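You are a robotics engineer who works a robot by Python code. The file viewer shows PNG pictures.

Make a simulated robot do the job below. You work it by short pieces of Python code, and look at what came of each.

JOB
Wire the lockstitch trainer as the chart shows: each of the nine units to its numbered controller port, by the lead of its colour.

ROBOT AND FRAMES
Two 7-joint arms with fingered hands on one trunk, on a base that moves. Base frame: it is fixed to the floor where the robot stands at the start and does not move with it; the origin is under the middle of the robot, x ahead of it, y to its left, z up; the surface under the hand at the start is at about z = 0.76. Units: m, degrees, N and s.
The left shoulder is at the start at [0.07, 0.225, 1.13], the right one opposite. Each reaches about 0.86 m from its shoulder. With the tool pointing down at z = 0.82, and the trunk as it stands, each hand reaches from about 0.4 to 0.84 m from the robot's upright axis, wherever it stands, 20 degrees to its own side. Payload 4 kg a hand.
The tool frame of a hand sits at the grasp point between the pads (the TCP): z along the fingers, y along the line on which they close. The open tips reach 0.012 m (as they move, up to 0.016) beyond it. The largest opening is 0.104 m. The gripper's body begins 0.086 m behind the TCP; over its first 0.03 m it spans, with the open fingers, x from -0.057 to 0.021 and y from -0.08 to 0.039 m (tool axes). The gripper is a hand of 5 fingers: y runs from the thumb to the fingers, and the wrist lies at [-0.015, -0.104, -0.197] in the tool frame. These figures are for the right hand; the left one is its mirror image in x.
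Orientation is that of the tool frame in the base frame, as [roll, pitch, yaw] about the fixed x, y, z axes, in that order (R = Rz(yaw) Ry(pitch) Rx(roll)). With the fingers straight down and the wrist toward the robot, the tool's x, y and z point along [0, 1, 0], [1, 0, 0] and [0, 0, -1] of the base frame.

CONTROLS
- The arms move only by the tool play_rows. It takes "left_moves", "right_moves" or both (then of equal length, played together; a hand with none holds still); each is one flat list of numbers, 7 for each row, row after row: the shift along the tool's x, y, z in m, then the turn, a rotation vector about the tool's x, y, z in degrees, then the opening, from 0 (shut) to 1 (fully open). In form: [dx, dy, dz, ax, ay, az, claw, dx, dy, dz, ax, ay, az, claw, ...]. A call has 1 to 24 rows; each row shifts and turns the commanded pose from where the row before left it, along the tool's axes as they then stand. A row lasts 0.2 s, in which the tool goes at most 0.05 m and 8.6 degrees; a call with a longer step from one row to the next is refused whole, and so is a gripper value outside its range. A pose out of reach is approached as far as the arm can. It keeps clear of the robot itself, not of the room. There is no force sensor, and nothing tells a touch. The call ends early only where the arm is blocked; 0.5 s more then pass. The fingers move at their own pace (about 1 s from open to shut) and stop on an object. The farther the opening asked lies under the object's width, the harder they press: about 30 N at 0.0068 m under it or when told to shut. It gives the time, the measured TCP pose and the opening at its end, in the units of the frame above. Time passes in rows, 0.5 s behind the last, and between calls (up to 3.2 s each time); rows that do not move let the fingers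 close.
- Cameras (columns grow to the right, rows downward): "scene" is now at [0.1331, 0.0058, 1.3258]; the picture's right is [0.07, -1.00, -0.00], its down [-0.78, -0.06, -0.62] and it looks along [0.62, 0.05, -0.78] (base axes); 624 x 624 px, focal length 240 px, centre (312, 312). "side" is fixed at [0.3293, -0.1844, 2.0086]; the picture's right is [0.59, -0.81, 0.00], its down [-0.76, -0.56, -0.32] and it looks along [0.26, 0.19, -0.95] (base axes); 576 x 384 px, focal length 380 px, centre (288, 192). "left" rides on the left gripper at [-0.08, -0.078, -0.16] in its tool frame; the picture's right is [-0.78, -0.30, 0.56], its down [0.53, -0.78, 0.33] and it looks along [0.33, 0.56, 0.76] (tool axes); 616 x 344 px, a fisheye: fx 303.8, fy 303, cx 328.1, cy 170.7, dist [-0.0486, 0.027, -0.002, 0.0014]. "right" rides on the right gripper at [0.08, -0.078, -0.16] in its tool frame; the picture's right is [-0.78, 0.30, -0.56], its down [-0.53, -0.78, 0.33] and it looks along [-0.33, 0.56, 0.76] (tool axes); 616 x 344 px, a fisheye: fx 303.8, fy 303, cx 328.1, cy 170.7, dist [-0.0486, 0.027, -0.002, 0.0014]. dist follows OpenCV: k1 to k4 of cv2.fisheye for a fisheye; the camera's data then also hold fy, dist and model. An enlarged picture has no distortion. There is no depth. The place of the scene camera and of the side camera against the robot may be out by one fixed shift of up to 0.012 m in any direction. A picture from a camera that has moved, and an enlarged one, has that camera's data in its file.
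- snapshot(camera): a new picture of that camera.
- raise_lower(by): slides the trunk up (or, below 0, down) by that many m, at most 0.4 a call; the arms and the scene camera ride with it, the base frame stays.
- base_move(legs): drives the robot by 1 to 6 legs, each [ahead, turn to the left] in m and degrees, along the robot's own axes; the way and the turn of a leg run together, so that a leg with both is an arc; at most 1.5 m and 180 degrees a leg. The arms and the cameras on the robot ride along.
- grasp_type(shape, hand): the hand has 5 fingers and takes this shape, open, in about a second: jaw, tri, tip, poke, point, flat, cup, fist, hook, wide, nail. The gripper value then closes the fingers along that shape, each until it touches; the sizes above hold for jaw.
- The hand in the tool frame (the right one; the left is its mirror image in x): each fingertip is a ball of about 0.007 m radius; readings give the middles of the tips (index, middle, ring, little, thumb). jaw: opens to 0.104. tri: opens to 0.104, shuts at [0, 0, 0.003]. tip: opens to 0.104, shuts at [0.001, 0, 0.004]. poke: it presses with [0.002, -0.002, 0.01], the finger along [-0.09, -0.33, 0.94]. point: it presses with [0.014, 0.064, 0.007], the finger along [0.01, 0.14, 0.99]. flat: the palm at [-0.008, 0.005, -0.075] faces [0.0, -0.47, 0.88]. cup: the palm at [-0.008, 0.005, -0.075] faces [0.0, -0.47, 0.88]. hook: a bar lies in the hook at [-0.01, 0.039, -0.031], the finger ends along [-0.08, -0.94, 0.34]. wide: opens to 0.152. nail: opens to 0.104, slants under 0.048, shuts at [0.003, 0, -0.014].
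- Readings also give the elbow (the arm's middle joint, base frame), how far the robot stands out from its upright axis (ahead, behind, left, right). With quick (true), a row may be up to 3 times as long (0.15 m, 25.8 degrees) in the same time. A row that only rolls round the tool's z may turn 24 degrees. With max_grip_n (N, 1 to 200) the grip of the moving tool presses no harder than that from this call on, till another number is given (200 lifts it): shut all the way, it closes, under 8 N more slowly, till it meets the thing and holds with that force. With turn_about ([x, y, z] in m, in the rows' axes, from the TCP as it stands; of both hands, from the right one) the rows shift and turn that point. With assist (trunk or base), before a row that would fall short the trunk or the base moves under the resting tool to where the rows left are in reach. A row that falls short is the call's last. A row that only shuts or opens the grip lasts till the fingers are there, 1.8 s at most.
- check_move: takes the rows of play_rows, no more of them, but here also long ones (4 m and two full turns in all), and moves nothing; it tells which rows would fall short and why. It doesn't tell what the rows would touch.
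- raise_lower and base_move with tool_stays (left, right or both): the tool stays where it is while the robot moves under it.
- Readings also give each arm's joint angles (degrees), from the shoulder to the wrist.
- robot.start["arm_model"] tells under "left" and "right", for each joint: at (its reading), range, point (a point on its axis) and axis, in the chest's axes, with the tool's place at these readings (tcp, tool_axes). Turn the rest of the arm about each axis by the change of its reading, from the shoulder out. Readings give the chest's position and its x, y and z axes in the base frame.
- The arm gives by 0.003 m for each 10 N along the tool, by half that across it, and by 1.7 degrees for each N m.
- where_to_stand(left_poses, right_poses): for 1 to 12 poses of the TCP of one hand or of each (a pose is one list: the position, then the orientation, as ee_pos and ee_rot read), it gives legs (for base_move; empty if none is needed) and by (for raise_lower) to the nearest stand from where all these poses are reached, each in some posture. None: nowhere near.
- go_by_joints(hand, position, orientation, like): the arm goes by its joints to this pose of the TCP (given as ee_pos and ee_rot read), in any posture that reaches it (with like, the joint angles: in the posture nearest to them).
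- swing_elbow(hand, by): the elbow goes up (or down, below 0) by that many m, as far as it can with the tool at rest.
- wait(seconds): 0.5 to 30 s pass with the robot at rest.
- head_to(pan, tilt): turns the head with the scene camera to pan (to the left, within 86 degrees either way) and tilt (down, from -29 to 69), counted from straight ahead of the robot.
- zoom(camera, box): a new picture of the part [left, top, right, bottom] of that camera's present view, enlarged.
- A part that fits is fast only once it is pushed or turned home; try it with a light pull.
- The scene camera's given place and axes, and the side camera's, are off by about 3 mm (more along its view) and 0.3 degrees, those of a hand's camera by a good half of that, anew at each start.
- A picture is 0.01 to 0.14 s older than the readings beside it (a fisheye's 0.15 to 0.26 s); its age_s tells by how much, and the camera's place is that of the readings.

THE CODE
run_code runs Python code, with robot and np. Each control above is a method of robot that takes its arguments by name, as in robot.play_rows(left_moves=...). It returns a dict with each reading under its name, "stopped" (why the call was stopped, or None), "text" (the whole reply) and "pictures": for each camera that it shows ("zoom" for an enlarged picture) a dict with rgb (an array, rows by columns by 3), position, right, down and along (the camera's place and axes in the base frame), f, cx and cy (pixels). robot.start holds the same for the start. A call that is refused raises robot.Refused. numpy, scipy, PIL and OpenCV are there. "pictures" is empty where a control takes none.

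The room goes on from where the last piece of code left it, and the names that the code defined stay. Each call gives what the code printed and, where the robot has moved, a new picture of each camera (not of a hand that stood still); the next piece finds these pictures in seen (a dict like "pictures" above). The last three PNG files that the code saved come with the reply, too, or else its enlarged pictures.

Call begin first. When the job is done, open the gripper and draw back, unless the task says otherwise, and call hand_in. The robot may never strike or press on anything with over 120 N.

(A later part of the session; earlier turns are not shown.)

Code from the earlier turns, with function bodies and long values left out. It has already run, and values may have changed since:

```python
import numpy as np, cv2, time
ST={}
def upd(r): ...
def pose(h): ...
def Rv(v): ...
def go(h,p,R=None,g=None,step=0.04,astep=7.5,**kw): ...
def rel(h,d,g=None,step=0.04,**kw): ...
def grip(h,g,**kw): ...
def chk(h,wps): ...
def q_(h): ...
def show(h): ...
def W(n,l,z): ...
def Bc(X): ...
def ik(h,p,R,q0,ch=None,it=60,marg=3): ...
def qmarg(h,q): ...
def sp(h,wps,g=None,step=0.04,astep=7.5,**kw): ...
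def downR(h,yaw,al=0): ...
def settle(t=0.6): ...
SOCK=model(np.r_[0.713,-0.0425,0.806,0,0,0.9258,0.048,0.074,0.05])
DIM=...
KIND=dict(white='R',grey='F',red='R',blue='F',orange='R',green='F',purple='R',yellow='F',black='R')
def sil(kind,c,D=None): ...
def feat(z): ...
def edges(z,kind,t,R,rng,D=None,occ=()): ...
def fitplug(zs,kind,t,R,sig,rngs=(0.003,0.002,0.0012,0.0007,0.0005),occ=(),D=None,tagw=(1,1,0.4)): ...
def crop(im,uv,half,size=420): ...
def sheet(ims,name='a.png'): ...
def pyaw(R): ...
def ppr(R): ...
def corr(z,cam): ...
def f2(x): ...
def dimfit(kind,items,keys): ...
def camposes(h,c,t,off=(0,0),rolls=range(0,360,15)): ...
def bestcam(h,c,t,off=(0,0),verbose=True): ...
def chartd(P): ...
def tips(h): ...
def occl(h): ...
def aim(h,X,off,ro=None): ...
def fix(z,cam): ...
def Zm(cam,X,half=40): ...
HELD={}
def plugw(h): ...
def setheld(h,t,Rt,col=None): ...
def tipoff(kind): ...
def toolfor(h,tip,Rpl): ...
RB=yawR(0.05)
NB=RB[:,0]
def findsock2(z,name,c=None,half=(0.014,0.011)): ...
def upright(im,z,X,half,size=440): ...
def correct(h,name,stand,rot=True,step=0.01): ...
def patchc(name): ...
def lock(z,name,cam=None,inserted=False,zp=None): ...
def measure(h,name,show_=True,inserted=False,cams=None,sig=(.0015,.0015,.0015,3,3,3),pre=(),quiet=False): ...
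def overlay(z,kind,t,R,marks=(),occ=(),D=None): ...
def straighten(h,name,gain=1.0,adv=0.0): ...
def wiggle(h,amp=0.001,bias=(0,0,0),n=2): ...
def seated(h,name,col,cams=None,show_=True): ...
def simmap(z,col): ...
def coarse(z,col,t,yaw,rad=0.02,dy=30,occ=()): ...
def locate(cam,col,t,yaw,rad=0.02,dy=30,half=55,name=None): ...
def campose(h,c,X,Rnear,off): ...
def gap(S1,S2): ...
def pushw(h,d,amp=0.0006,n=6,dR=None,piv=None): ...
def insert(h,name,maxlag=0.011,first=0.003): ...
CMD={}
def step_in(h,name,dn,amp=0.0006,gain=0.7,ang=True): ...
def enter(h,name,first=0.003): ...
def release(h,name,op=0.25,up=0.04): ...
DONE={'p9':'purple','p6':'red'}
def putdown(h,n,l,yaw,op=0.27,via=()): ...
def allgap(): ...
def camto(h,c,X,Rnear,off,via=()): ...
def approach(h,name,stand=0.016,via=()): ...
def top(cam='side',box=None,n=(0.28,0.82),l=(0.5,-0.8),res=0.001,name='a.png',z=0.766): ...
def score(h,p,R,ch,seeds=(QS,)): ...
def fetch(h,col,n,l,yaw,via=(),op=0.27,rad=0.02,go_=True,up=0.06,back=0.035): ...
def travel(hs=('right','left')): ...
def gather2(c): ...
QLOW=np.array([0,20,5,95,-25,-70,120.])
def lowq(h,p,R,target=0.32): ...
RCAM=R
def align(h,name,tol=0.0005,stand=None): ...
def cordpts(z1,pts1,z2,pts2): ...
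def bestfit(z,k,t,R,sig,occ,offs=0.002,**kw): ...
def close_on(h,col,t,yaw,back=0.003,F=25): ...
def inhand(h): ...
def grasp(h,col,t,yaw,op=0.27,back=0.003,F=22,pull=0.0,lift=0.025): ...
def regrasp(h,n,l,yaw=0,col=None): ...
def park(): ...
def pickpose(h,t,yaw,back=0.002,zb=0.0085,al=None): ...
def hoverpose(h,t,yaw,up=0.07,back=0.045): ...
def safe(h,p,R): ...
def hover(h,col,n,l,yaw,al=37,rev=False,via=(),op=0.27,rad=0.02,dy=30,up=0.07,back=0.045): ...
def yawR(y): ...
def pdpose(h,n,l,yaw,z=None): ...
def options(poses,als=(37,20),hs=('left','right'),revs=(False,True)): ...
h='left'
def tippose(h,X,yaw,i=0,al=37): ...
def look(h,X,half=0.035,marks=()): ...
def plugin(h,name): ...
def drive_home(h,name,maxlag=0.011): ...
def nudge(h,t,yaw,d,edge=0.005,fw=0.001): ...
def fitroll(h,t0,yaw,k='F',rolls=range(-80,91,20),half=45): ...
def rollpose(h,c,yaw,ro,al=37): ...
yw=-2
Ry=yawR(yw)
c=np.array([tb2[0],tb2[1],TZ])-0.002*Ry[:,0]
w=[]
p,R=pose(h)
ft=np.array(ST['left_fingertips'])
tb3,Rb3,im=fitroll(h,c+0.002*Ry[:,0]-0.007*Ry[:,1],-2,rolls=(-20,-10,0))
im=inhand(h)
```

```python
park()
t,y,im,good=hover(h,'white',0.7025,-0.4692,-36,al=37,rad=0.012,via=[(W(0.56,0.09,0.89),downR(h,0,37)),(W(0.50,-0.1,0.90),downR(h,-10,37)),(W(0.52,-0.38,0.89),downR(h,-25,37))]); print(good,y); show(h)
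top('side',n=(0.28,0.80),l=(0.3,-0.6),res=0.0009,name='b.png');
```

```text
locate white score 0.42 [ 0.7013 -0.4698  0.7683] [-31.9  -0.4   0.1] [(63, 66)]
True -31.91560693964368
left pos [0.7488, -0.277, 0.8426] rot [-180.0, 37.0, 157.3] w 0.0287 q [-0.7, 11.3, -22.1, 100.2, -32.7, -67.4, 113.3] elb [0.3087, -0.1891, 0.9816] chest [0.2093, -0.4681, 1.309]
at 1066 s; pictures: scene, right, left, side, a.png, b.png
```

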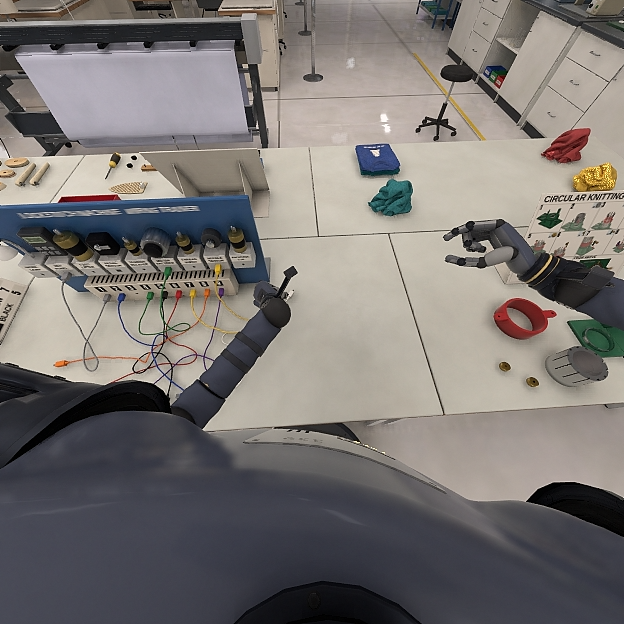

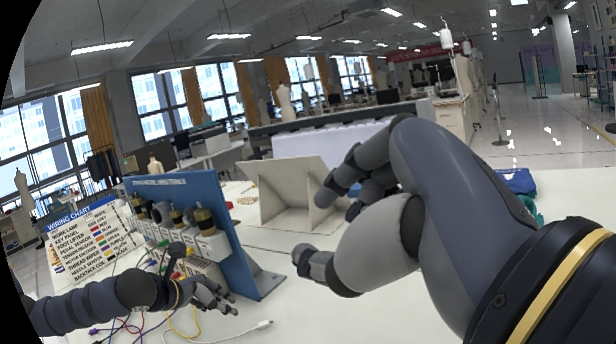

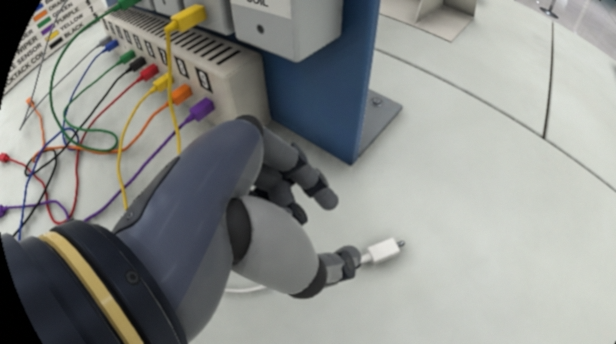

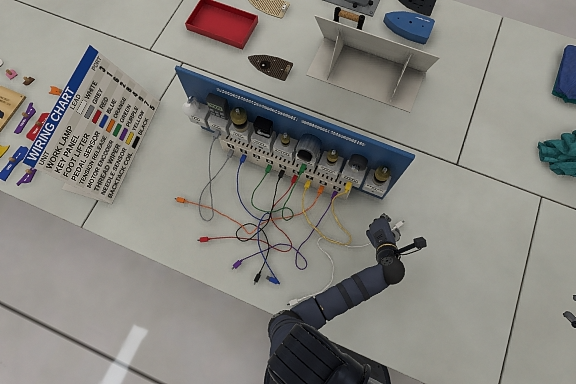

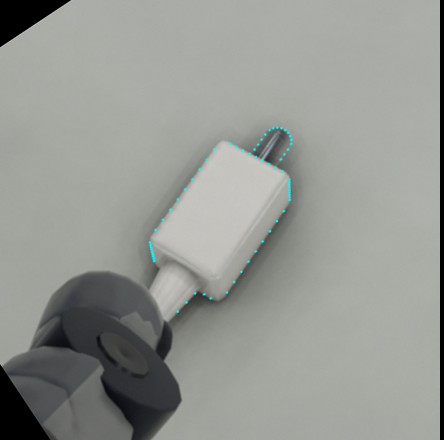

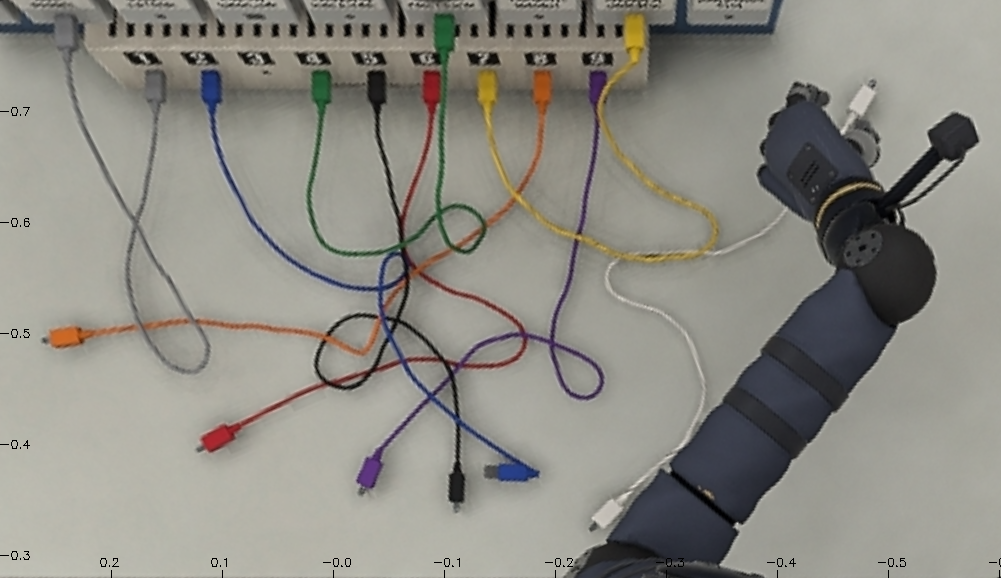

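```python
ok,im2=grasp(h,'white',t,y,op=0.25,back=0.003,lift=0.018); print(ok); sheet([im2],'b.png')
assert ok
sp(h,[pdpose(h,0.64,-0.54,-45,0.795),pdpose(h,0.55,-0.60,-60,0.80),pdpose(h,0.48,-0.62,-70,0.82)],step=0.025); settle(); show(h)
top('scene',n=(0.28,0.80),l=(0.0,-0.7),res=0.0009,name='a.png');
```

```text
refit [-1.2 -0.3  0.1] [-31.7  -0.5   0. ] [(48, 54)]
 held w 0.0074 inhand [-3.1 -2.1  6.9] [-32.8  -0.9  -0.4] [(43, 45)]
  w1 0.0074 [-0.0018, 0.0108, 0.0045] [-0.0027, -0.0132, 0.0032]
True
left pos [0.6073, -0.4885, 0.8241] rot [179.3, 37.9, 124.1] w 0.0069 q [-4.0, 15.2, -54.7, 105.2, -39.9, -63.1, 117.3] elb [0.2816, -0.176, 0.9859] chest [0.2094, -0.468, 1.3098]
at 1077 s; pictures: scene, left, side, b.png, a.png
```

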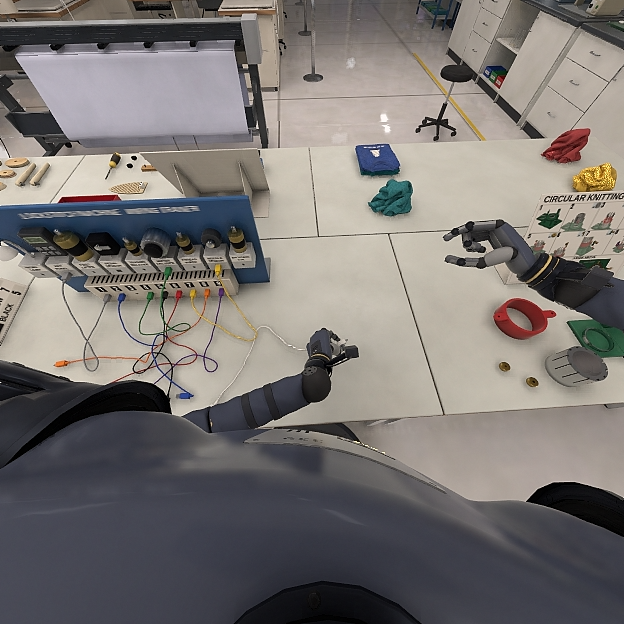

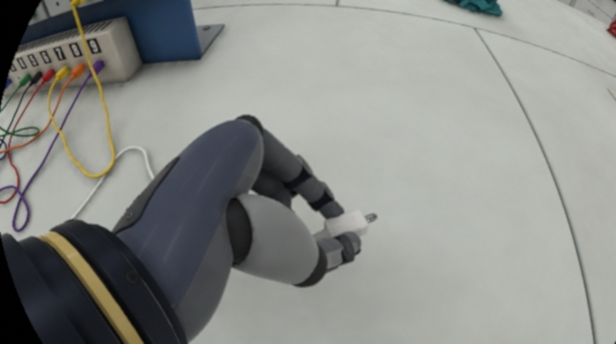

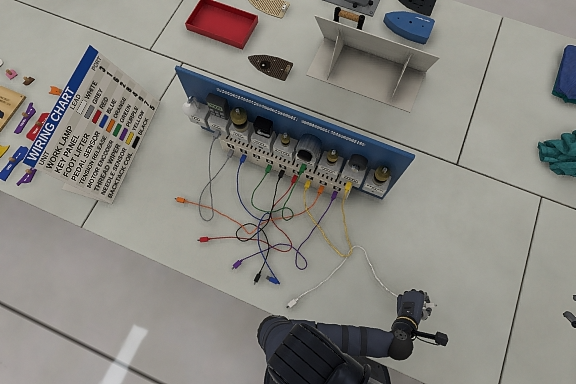

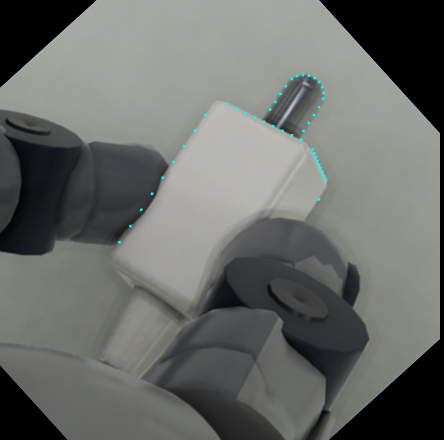

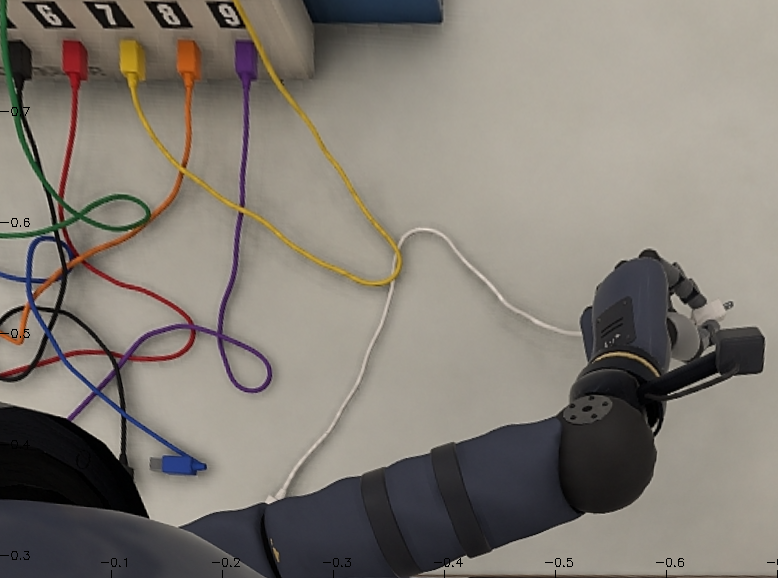

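```python
sp(h,[pdpose(h,0.42,-0.68,-85,0.81),pdpose(h,0.37,-0.70,-95,0.82)],step=0.025); settle(); show(h)
top('scene',n=(0.28,0.80),l=(0.0,-0.8),res=0.0009,name='a.png');
```

```text
left pos [0.5222, -0.5917, 0.8237] rot [179.7, 38.1, 98.4] w 0.0068 q [-0.5, 14.7, -68.3, 104.8, -33.9, -54.7, 105.9] elb [0.2979, -0.1809, 0.9837] chest [0.2092, -0.468, 1.309]
at 1080 s; pictures: scene, left, side, a.png
```

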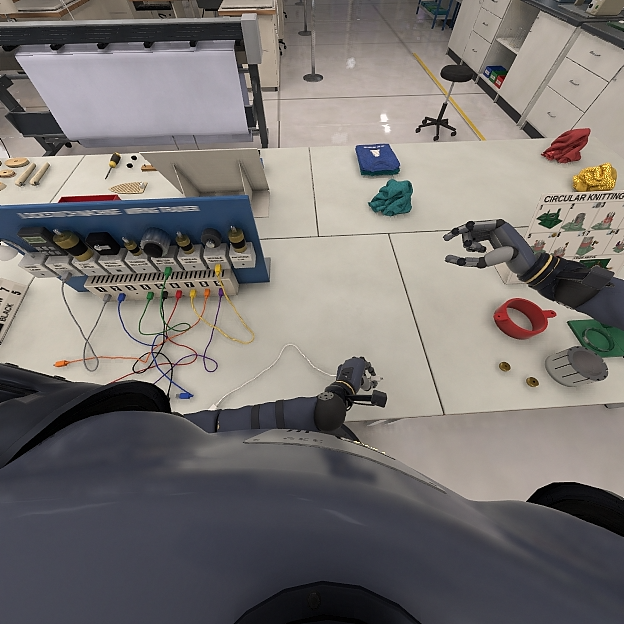

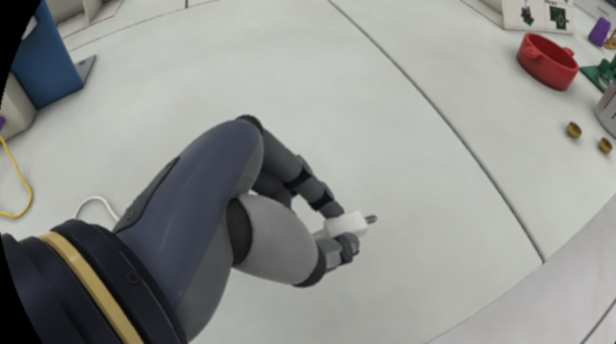

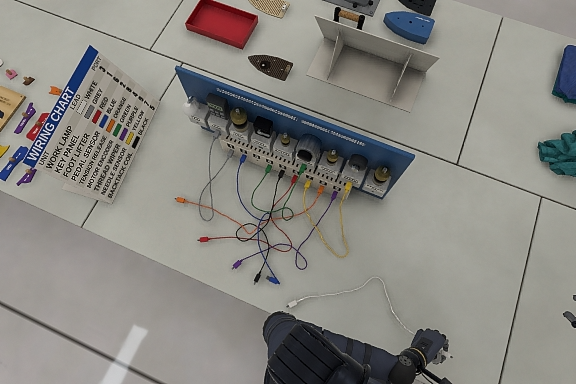

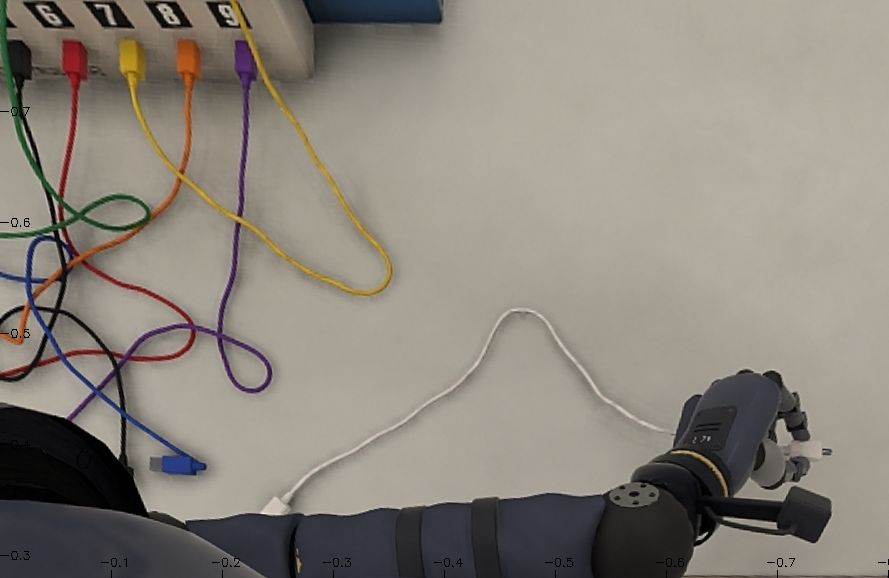

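```python
sp(h,[pdpose(h,0.42,-0.62,-80,0.90)],step=0.025)
upd(robot.raise_lower(by=0.135))
w=[pdpose(h,0.50,-0.48,-55,1.05),pdpose(h,0.55,-0.28,-20,1.06),pdpose(h,0.555,-0.10,-5,1.06),pdpose(h,0.57,0.04,0,1.02),pdpose(h,0.60,0.05,0,0.995)]
print(chk(h,w)[:100]); sp(h,w,step=0.02); settle(); im=inhand(h)
upd(robot.raise_lower(by=1.308-ST['chest position'][2])); settle(); show(h); sheet([im,inhand(h)],'b.png')
top('side',n=(0.28,0.80),l=(0.3,-0.6),res=0.0009,name='a.png');
```

```text
every row is in reach
left fingertips at the last pose, as now bent (base frame): [[0.567, 0.197, 0.
 held w 0.0069 inhand [-3.2 -2.1  6.7] [ 1.8  1.3 -0. ] [(29, 46)]
left pos [0.5664, 0.1861, 0.8623] rot [179.5, 38.1, -166.5] w 0.0069 q [-38.2, 46.1, 19.8, 96.3, -3.7, -53.4, 138.0] elb [0.1765, -0.0005, 1.123] chest [0.2089, -0.469, 1.3087]
 held w 0.0069 inhand [-3.2 -2.3  6.4] [ 1.9  1.  -0.1] [(36, 46)]
at 1096 s; pictures: scene, left, side, b.png, a.png
```

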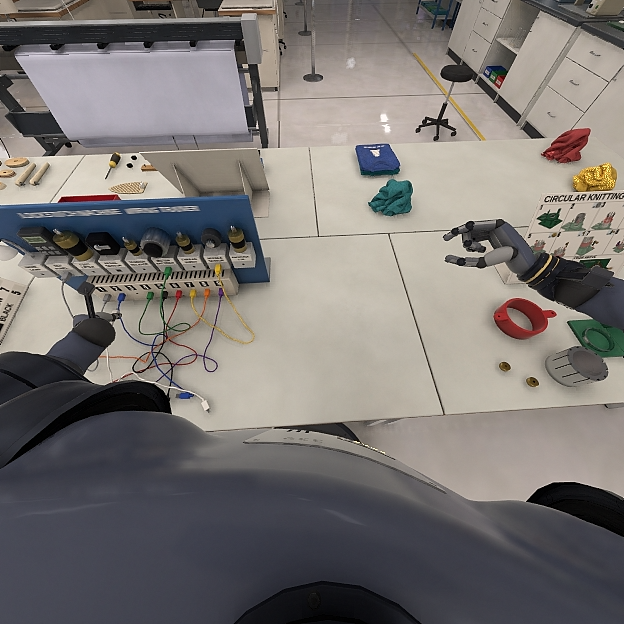

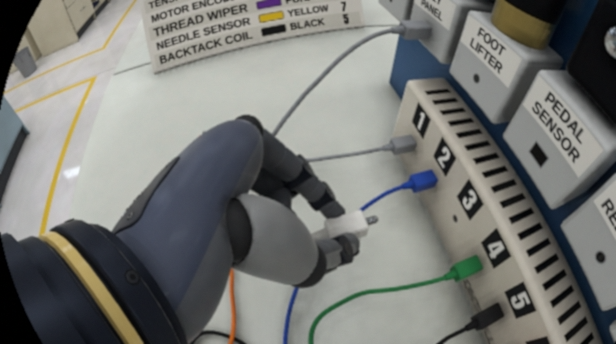

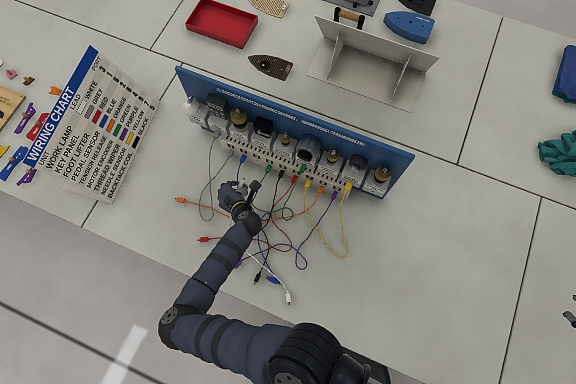

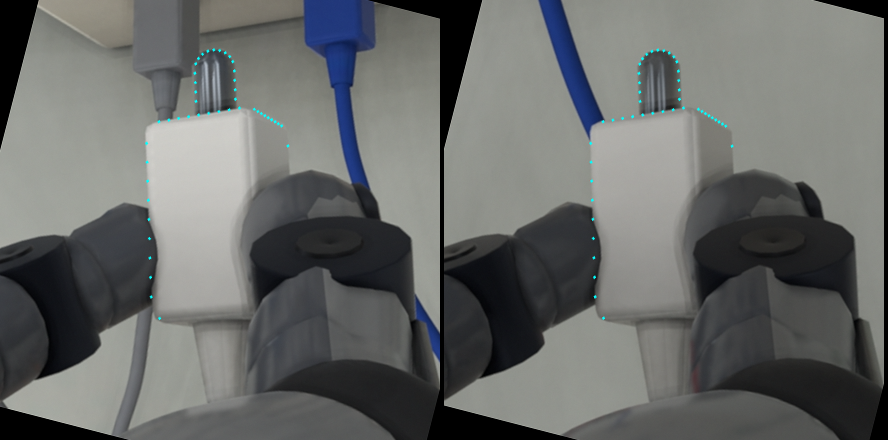

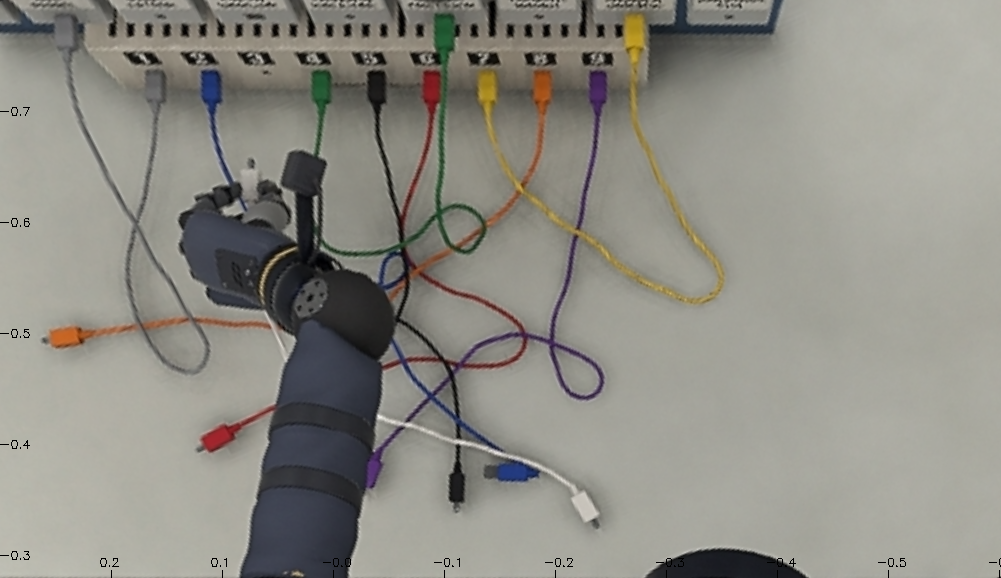

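```python
approach(h,'p3',0.016)
camto('right',(0.44,-0.42,0.98),SOCK['p3'],RCAM,(-60,-30),via=[W(0,-0.15,0.1)])
print(align(h,'p3',tol=0.0005))
```

```text
left pos [0.6369, 0.2061, 0.8092] rot [179.5, 37.3, -167.9] w 0.0067 q [-15.1, 45.7, 5.5, 74.1, -5.9, -45.9, 134.3] elb [0.2591, -0.0071, 1.0812] chest [0.2092, -0.4681, 1.3089]
 cam gap 0.184 [0.798 0.111 0.099] True
 now 0.182 [0.796 0.11  0.102]
p3 tip(n,l,z)mm [-16.83   1.52  -1.12] ypr [ 0.2  1.7 -1.3] inl [(27, 45), (32, 51)] lock [0.94, 0.93] inhand [-2.5 -1.8  8. ]
p3 tip(n,l,z)mm [-6.07  0.79 -0.07] ypr [-0.3 -0.6 -1.8] inl [(40, 45), (27, 50)] lock [0.95, 0.95] inhand [-2.3 -1.5  8.8]
p3 tip(n,l,z)mm [-6.08 -0.11  0.43] ypr [-0.3 -0.7 -1.9] inl [(38, 45), (34, 52)] lock [0.94, 0.94] inhand [-2.6 -1.9  7.7]
True
at 1105 s; pictures: scene, right, left, side, a.png
```

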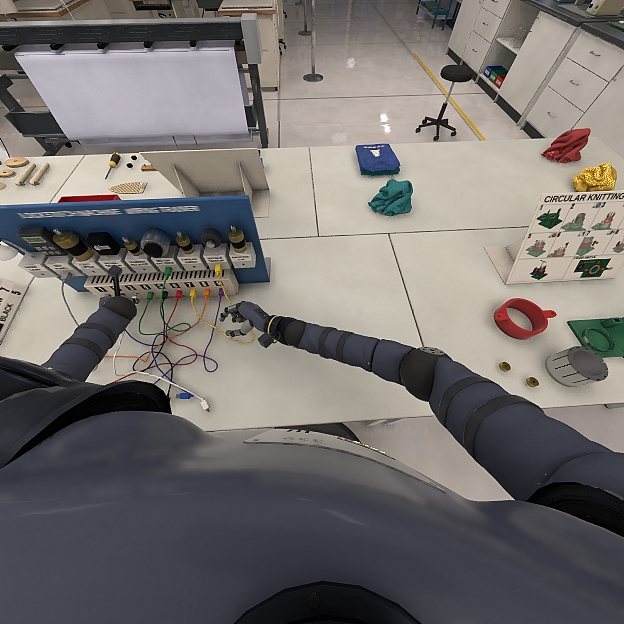

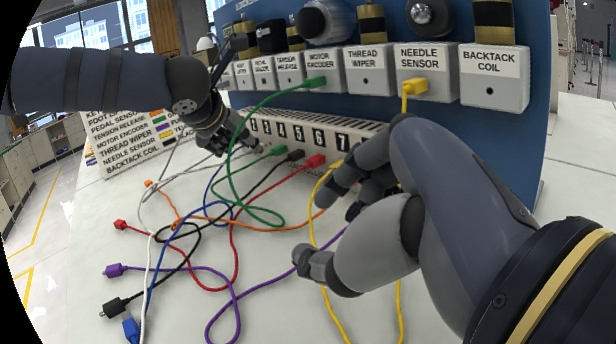

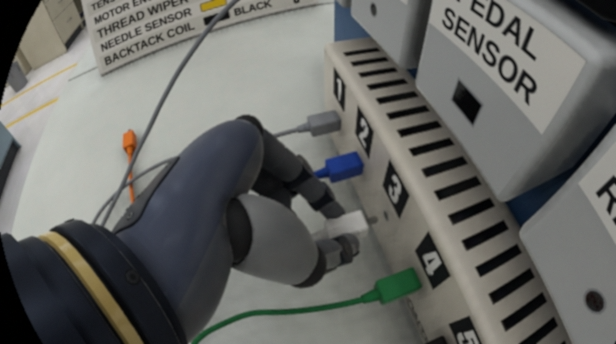

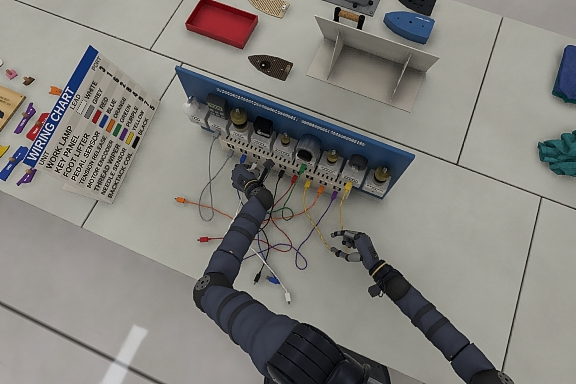

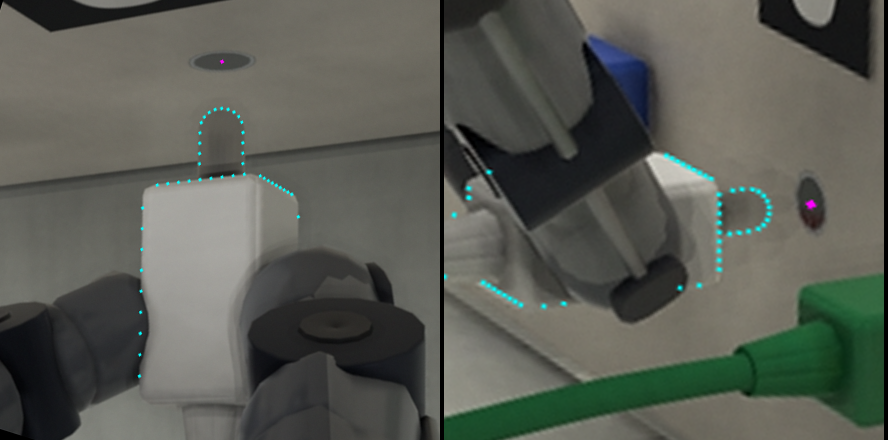

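```python
print(plugin(h,'p3'),DONE)
```

```text
p3 tip(n,l,z)mm [ 1.77 -0.03  0.05] ypr [-0.6 -0.8 -1.6] inl [(33, 45), (32, 49)] lock [1.0, 0.99] inhand [-2.5 -2.3  6.7]
p3 tip(n,l,z)mm [ 3.47  0.01 -0.13] ypr [-1.2 -1.3 -1.7] inl [(20, 44), (27, 48)] lock [0.99, 0.99] inhand [-0.1 -1.2  5.7]
   cmd 8.0 lag 4.5 [0.2091, -0.4676, 1.3086]
p3 tip(n,l,z)mm [ 5.74 -0.04 -0.21] ypr [ 0.5 -0.5 -3.5] inl [(22, 43), (24, 47)] lock [0.98, 1.0] inhand [-0.1 -0.9  5.8]
   cmd 13.0 lag 7.3 [0.2074, -0.4686, 1.3092]
p3 tip(n,l,z)mm [ 9.49 -0.03 -0.03] ypr [ 3.7 -1.4 -5.6] inl [(22, 43), (22, 44)] lock [0.99, 0.98] inhand [-1.  -1.2  5.5]
   cmd 16.7 lag 7.3 [0.2081, -0.469, 1.3081]
 spring [-0.8  1.3  0.8]
SEATED? p3 white front(n,l,z)mm [-0.42 -0.48  0.28] [ 3.  -0.4 -4.8] [(47, 71), (38, 63)] [0.99, 0.99]
True {'p9': 'purple', 'p6': 'red', 'p8': 'orange', 'p1': 'grey', 'u2': 'grey', 'p5': 'black', 'p7': 'yellow', 'p4': 'green', 'u6': 'green', 'u8': 'yellow', 'p2': 'blue', 'p3': 'white'}
at 1118 s; pictures: scene, left, side, a.png
```

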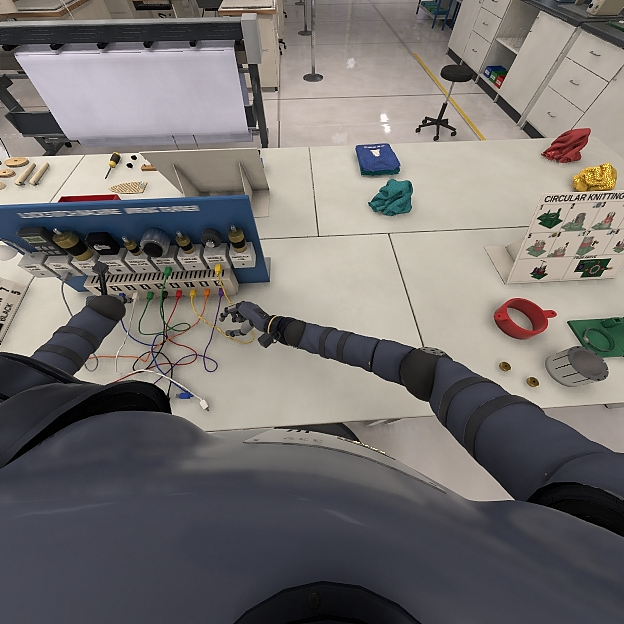

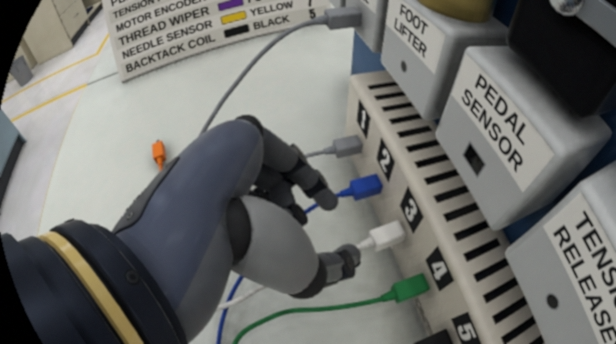

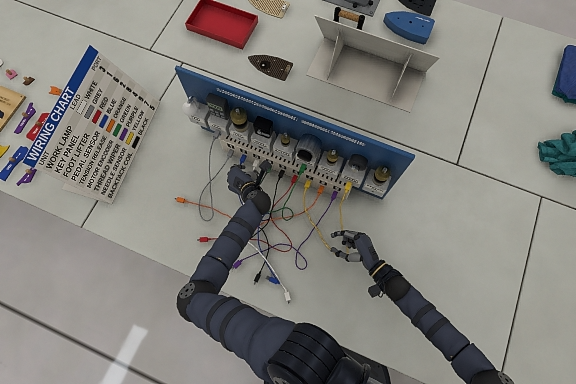

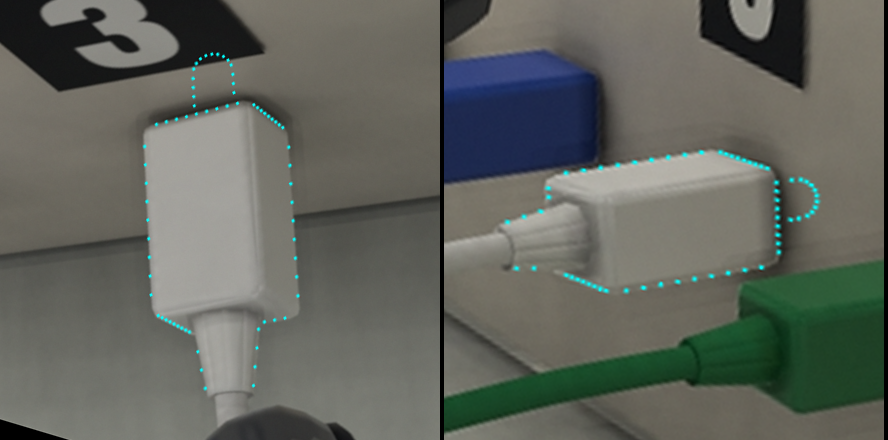

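```python
def repush(h,name,col,e0,Rt,push=0.004,F=22):
    k=KIND[col]; t=SOCK[name]+RB@e0-Rt[:,0]*DIM[k]['L']/2
    Rh=downR(h,0,37); p=t-0.003*NB+[0,0,0.0012]-Rh@np.array([0.001*(1 if h=='right' else -1),0,0.0034])
    sp(h,[(p-0.012*NB+[0,0,0.025],Rh)],g=0.22,step=0.012); settle()
    z=Zm(h,t+0.008*NB,48); z2,d,q=lock(z,name,h,True,Zm(h,patchc(name),56)); print('offset',np.round(Bc(d)*1000,1),q)
    if q>0.75: p=p-d; t=t-d
    go(h,p,Rh,step=0.006); grip(h,0.0,max_grip_n=F); settle(); setheld(h,t,Rt,col)
    e,Rt=measure(h,name,inserted=True,show_=False); CMD[h]=e[0]
    e=step_in(h,name,push,amp=0.0006); sheet(HELD[h]['ims'],'b.png'); return e
e=repush(h,'p3','white',np.array([-0.00042,-0.00048,0.00028]),Rv([0,0,3])@RB@Rv([-4.8,0,0]))
```

```text
offset [-0.4  0.8  0.2] 0.9899799823760986
p3 tip(n,l,z)mm [ 9.48  0.07 -0.17] ypr [ 2.9 -1.9 -5. ] inl [(26, 48), (28, 48)] lock [0.99, 1.0] inhand [-3.3 -0.3  7. ]
p3 tip(n,l,z)mm [ 9.83  0.13 -0.17] ypr [-1.5 -0.8 -4.2] inl [(25, 50), (27, 50)] lock [0.98, 1.0] inhand [-2.1 -0.1  7.2]
   cmd 13.5 lag 3.7 [0.2072, -0.4677, 1.308]
at 1125 s; pictures: scene, left, side, b.png
```

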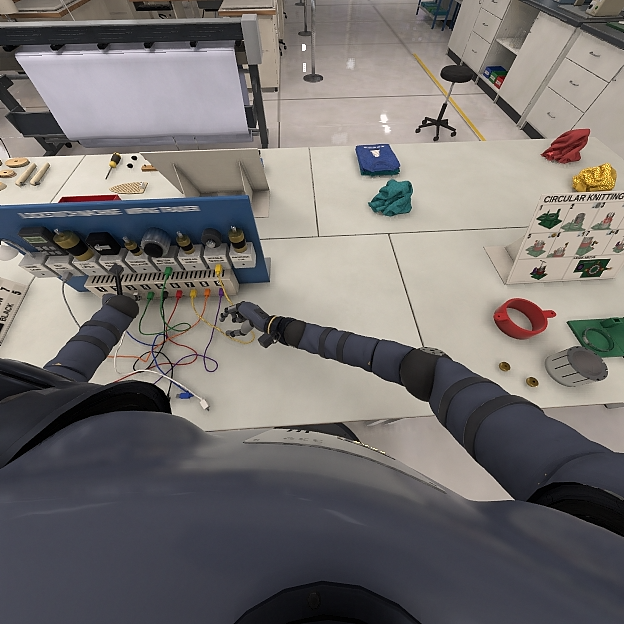

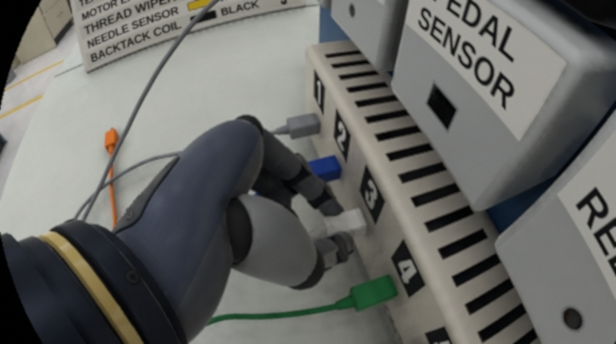

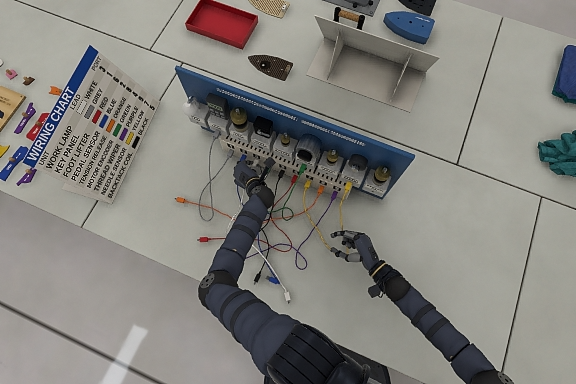

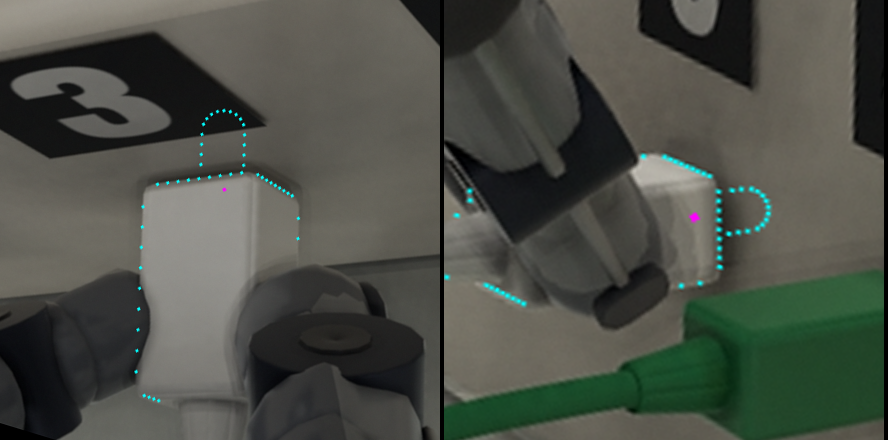

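```python
e,ims=release(h,'p3'); sheet(ims,'b.png')
park()
sp(h,[(W(0.56,0.05,0.90),downR(h,0,37)),(W(0.50,0.12,0.92),downR(h,-20,37))]); settle()
top('side',n=(0.28,0.80),l=(0.35,-0.45),res=0.0008,name='a.png')
options([(0.345,-0.225,-150),(0.375,-0.165,88),(0.36,-0.11,180),(0.372,-0.03,160)],als=(37,))
for nm in ('u1','u3','u4','u5','u7','u9'):
    R=downR(h,0,37); q,ok=ik(h,SOCK[nm]-0.016*NB,R,QLOW); print(nm,ok,np.round(q),round(qmarg(h,q)))
```

```text
spring [ 1.3 -0.8 -0.8]
SEATED? p3 white front(n,l,z)mm [-0.28  0.09  0.24] [-1.5 -0.8 -3.9] [(43, 69), (35, 65)] [1.0, 0.99]
left fwd 37  57 b0.25 [14, 77, -87, 87, -9, 40, 76] |   3 b0.19 [-5, -20, 35, 96, -57, -106, 169] |  37 b0.17 [-8, 66, -38, 66, -59, 78, 83] |   9 b0.13 [54, 62, -138, 52, -24, 74, 50]
left rev 37  10 b0.32 [-42, -9, -3, 111, -60, -81, 162] |  18 b0.28 [-48, 16, 36, 91, 102, -53, -48] |  11 b0.35 [-50, -12, 27, 111, -44, -30, 129] |  12 b0.34 [-54, 5, 35, 99, 2, -9, 89]
right fwd 37 --- | --- | --- | ---
right rev 37 --- | --- | --- | ---
u1 True [  2.  60.  16.  40.  32. -32.  84.] 38
u3 True [-11.  44.  28.  80.   7. -56. 103.] 55
u4 True [-10.  38.  24.  92.  -1. -65. 107.] 50
u5 True [ -7.  32.  19. 100.  -9. -73. 110.] 42
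u7 True [  1.  19.   4. 107. -27. -86. 114.] 29
u9 True [ 10.   5. -11. 102. -42. -95. 120.] 20
at 1135 s; pictures: scene, right, left, side, b.png, a.png
```

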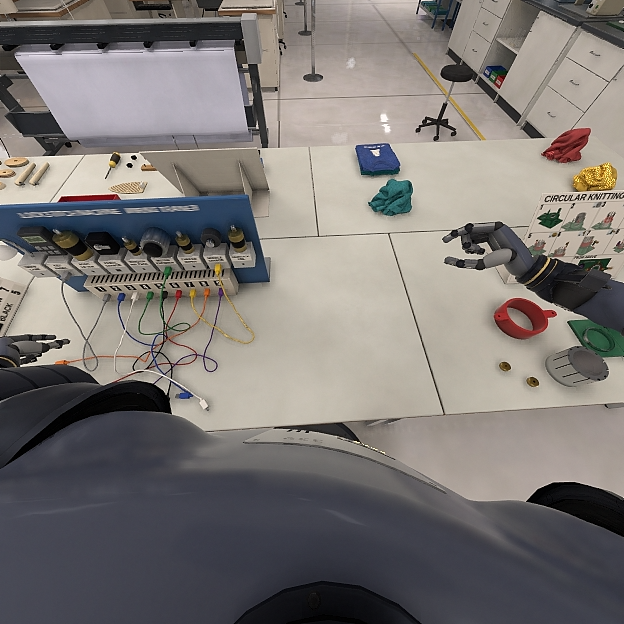

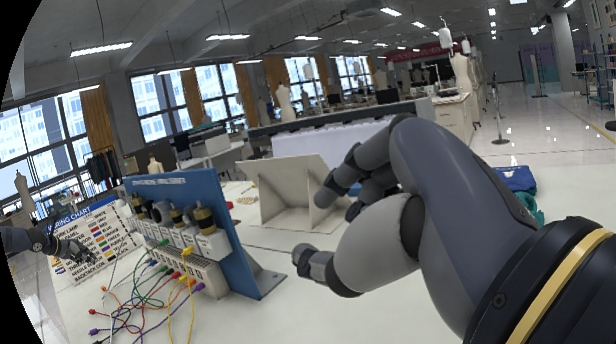

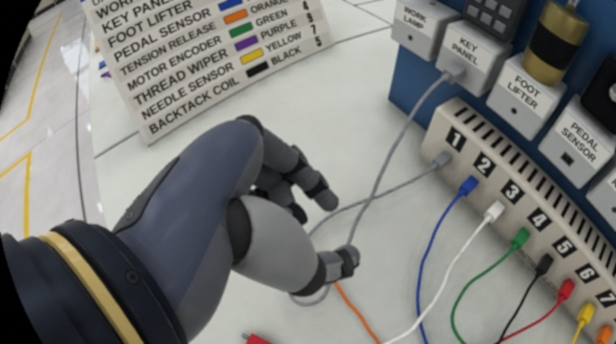

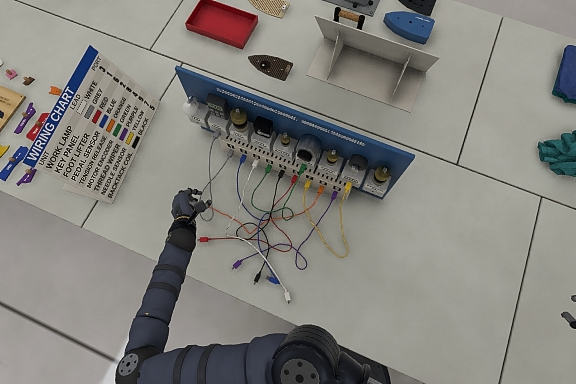

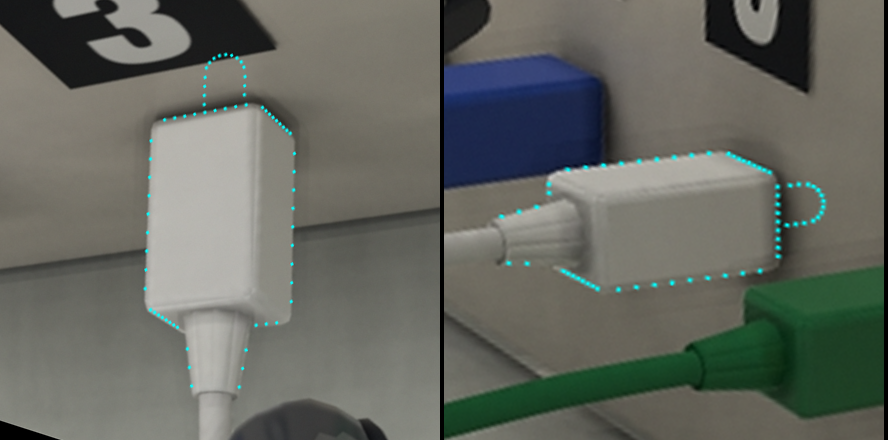

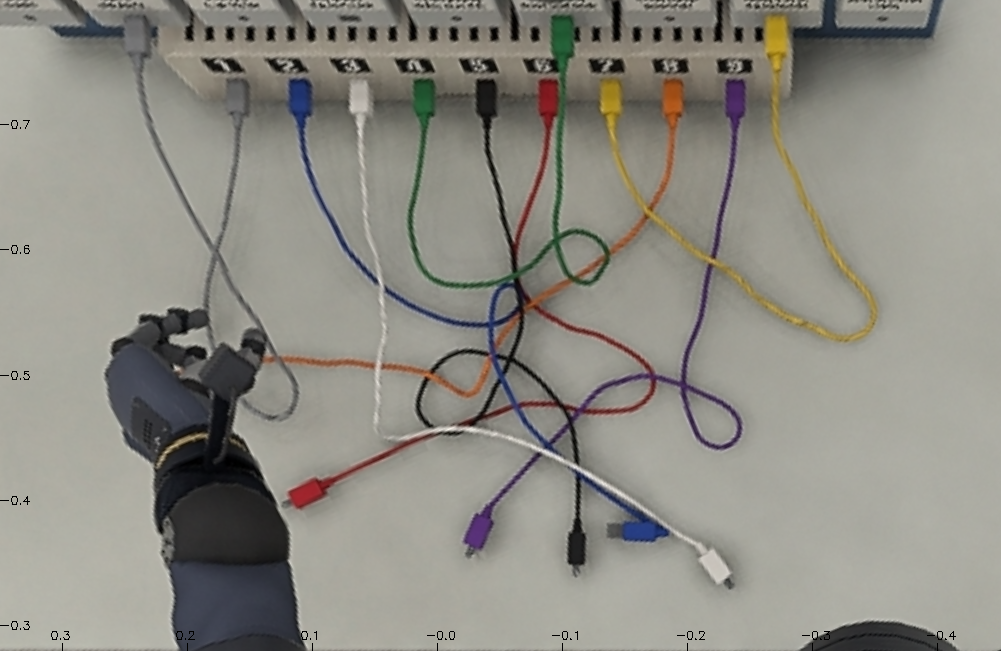

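```python
DONE['p3']='white'
for c in [(0.42,-0.42,1.10),(0.40,-0.40,1.08),(0.44,-0.38,1.08),(0.42,-0.35,1.10),(0.40,-0.36,1.06)]:
    pl,Rl=campose('right',W(*c),SOCK['u1'],RCAM,(-60,-30)); print(c,np.round(Bc(pl),3),chk('right',[(pl+W(0,-0.15,0.05),Rl),(pl,Rl)])[:120].replace('\n',' '))
t,y,im,good=hover(h,'white',0.343,-0.222,-148,al=37,rad=0.012,via=[(W(0.50,-0.05,0.88),downR(h,-40,37)),(W(0.45,-0.15,0.87),downR(h,-85,37))]); print(good,y); show(h)
```

```text
(0.42, -0.42, 1.1) [ 0.503 -0.273  1.   ] every row is in reach right fingertips at the last pose, as now bent (base frame): [[0.565, -0.138, 1.007], [0.572, -0.1
(0.4, -0.4, 1.08) [ 0.49  -0.255  0.984] every row is in reach right fingertips at the last pose, as now bent (base frame): [[0.548, -0.123, 0.991], [0.553, -0.1
(0.44, -0.38, 1.08) [ 0.523 -0.232  0.982] every row is in reach right fingertips at the last pose, as now bent (base frame): [[0.575, -0.093, 0.989], [0.582, -0.1
(0.42, -0.35, 1.1) [ 0.509 -0.209  0.996] every row is in reach right fingertips at the last pose, as now bent (base frame): [[0.556, -0.074, 1.003], [0.561, -0.1
(0.4, -0.36, 1.06) [ 0.494 -0.215  0.967] every row is in reach right fingertips at the last pose, as now bent (base frame): [[0.544, -0.084, 0.975], [0.547, -0.1
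locate white score 0.46 [ 0.3436 -0.2166  0.7683] [-142.8   -0.5    0.1] [(61, 68)]
True -142.80435427039816
left pos [0.4185, -0.1023, 0.8414] rot [-179.9, 36.6, 45.2] w 0.0262 q [-42.4, 46.6, 19.8, 93.7, 106.1, -76.2, -59.7] elb [0.1663, 0.0067, 1.13] chest [0.209, -0.4679, 1.3086]
at 1140 s; pictures: scene, left, side, a.png
```

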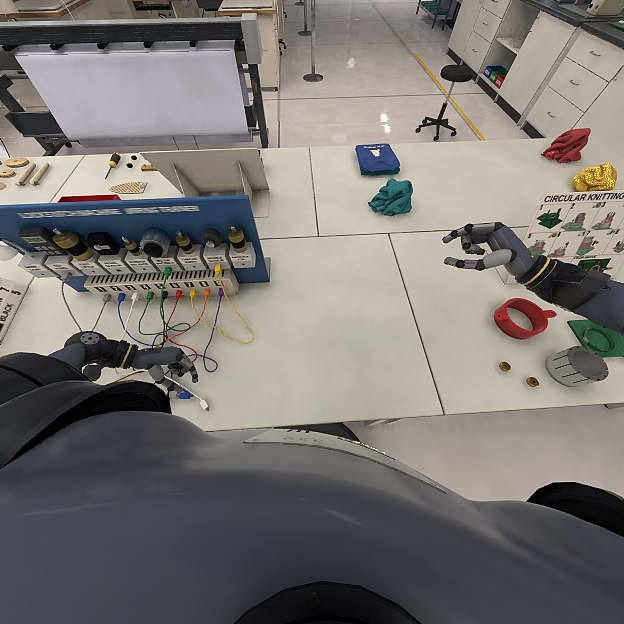

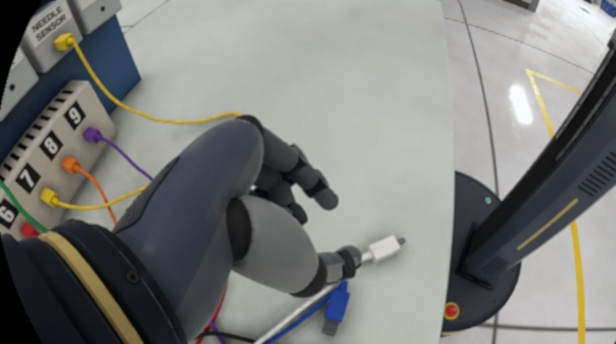

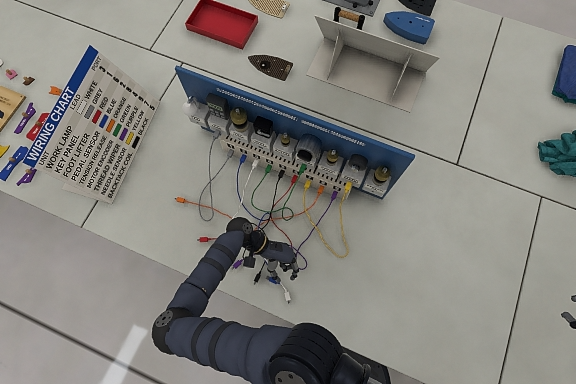

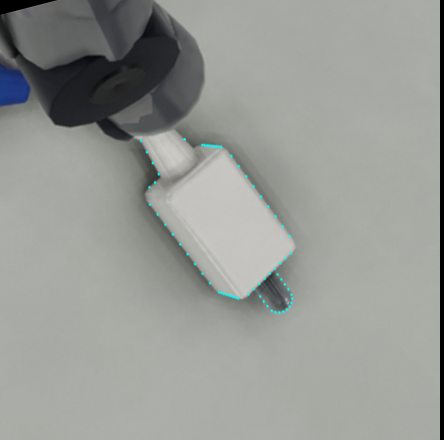

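```python
ok,im2=grasp(h,'white',t,y,op=0.24,back=0.003); print(ok); sheet([im2],'b.png')
assert ok
w=[pdpose(h,0.365,-0.20,-128,0.84),pdpose(h,0.44,-0.12,-70,0.89),pdpose(h,0.47,0.06,-25,0.95),pdpose(h,0.52,0.25,0,0.96),pdpose(h,0.60,0.26,0,0.95)]
print(chk(h,w)[:100]); sp(h,w,step=0.025); settle(); show(h); im=inhand(h); sheet([im2,im],'b.png')
```

```text
refit [-1.1 -1.2  0.1] [-142.8   -0.4   -0.1] [(40, 50)]
 held w 0.0097 inhand [-2.7 -1.5  6.7] [-142.2   -1.7   -0.3] [(40, 46)]
  w1 0.0097 [-0.0013, 0.0128, 0.0042] [-0.0013, -0.0131, 0.0026]
True
every row is in reach
left fingertips at the last pose, as now bent (base frame): [[0.517, 0.403, 0.
left pos [0.5166, 0.3906, 0.9523] rot [179.9, 38.7, -167.4] w 0.008 q [-16.4, 43.2, 59.0, 65.3, 28.1, -43.9, 62.6] elb [0.2466, -0.0061, 1.0873] chest [0.2092, -0.4673, 1.3076]
 held w 0.008 inhand [-3.  -1.5  6.6] [ 1.3 -0.3 -0.3] [(35, 46)]
at 1156 s; pictures: scene, left, side, b.png
```

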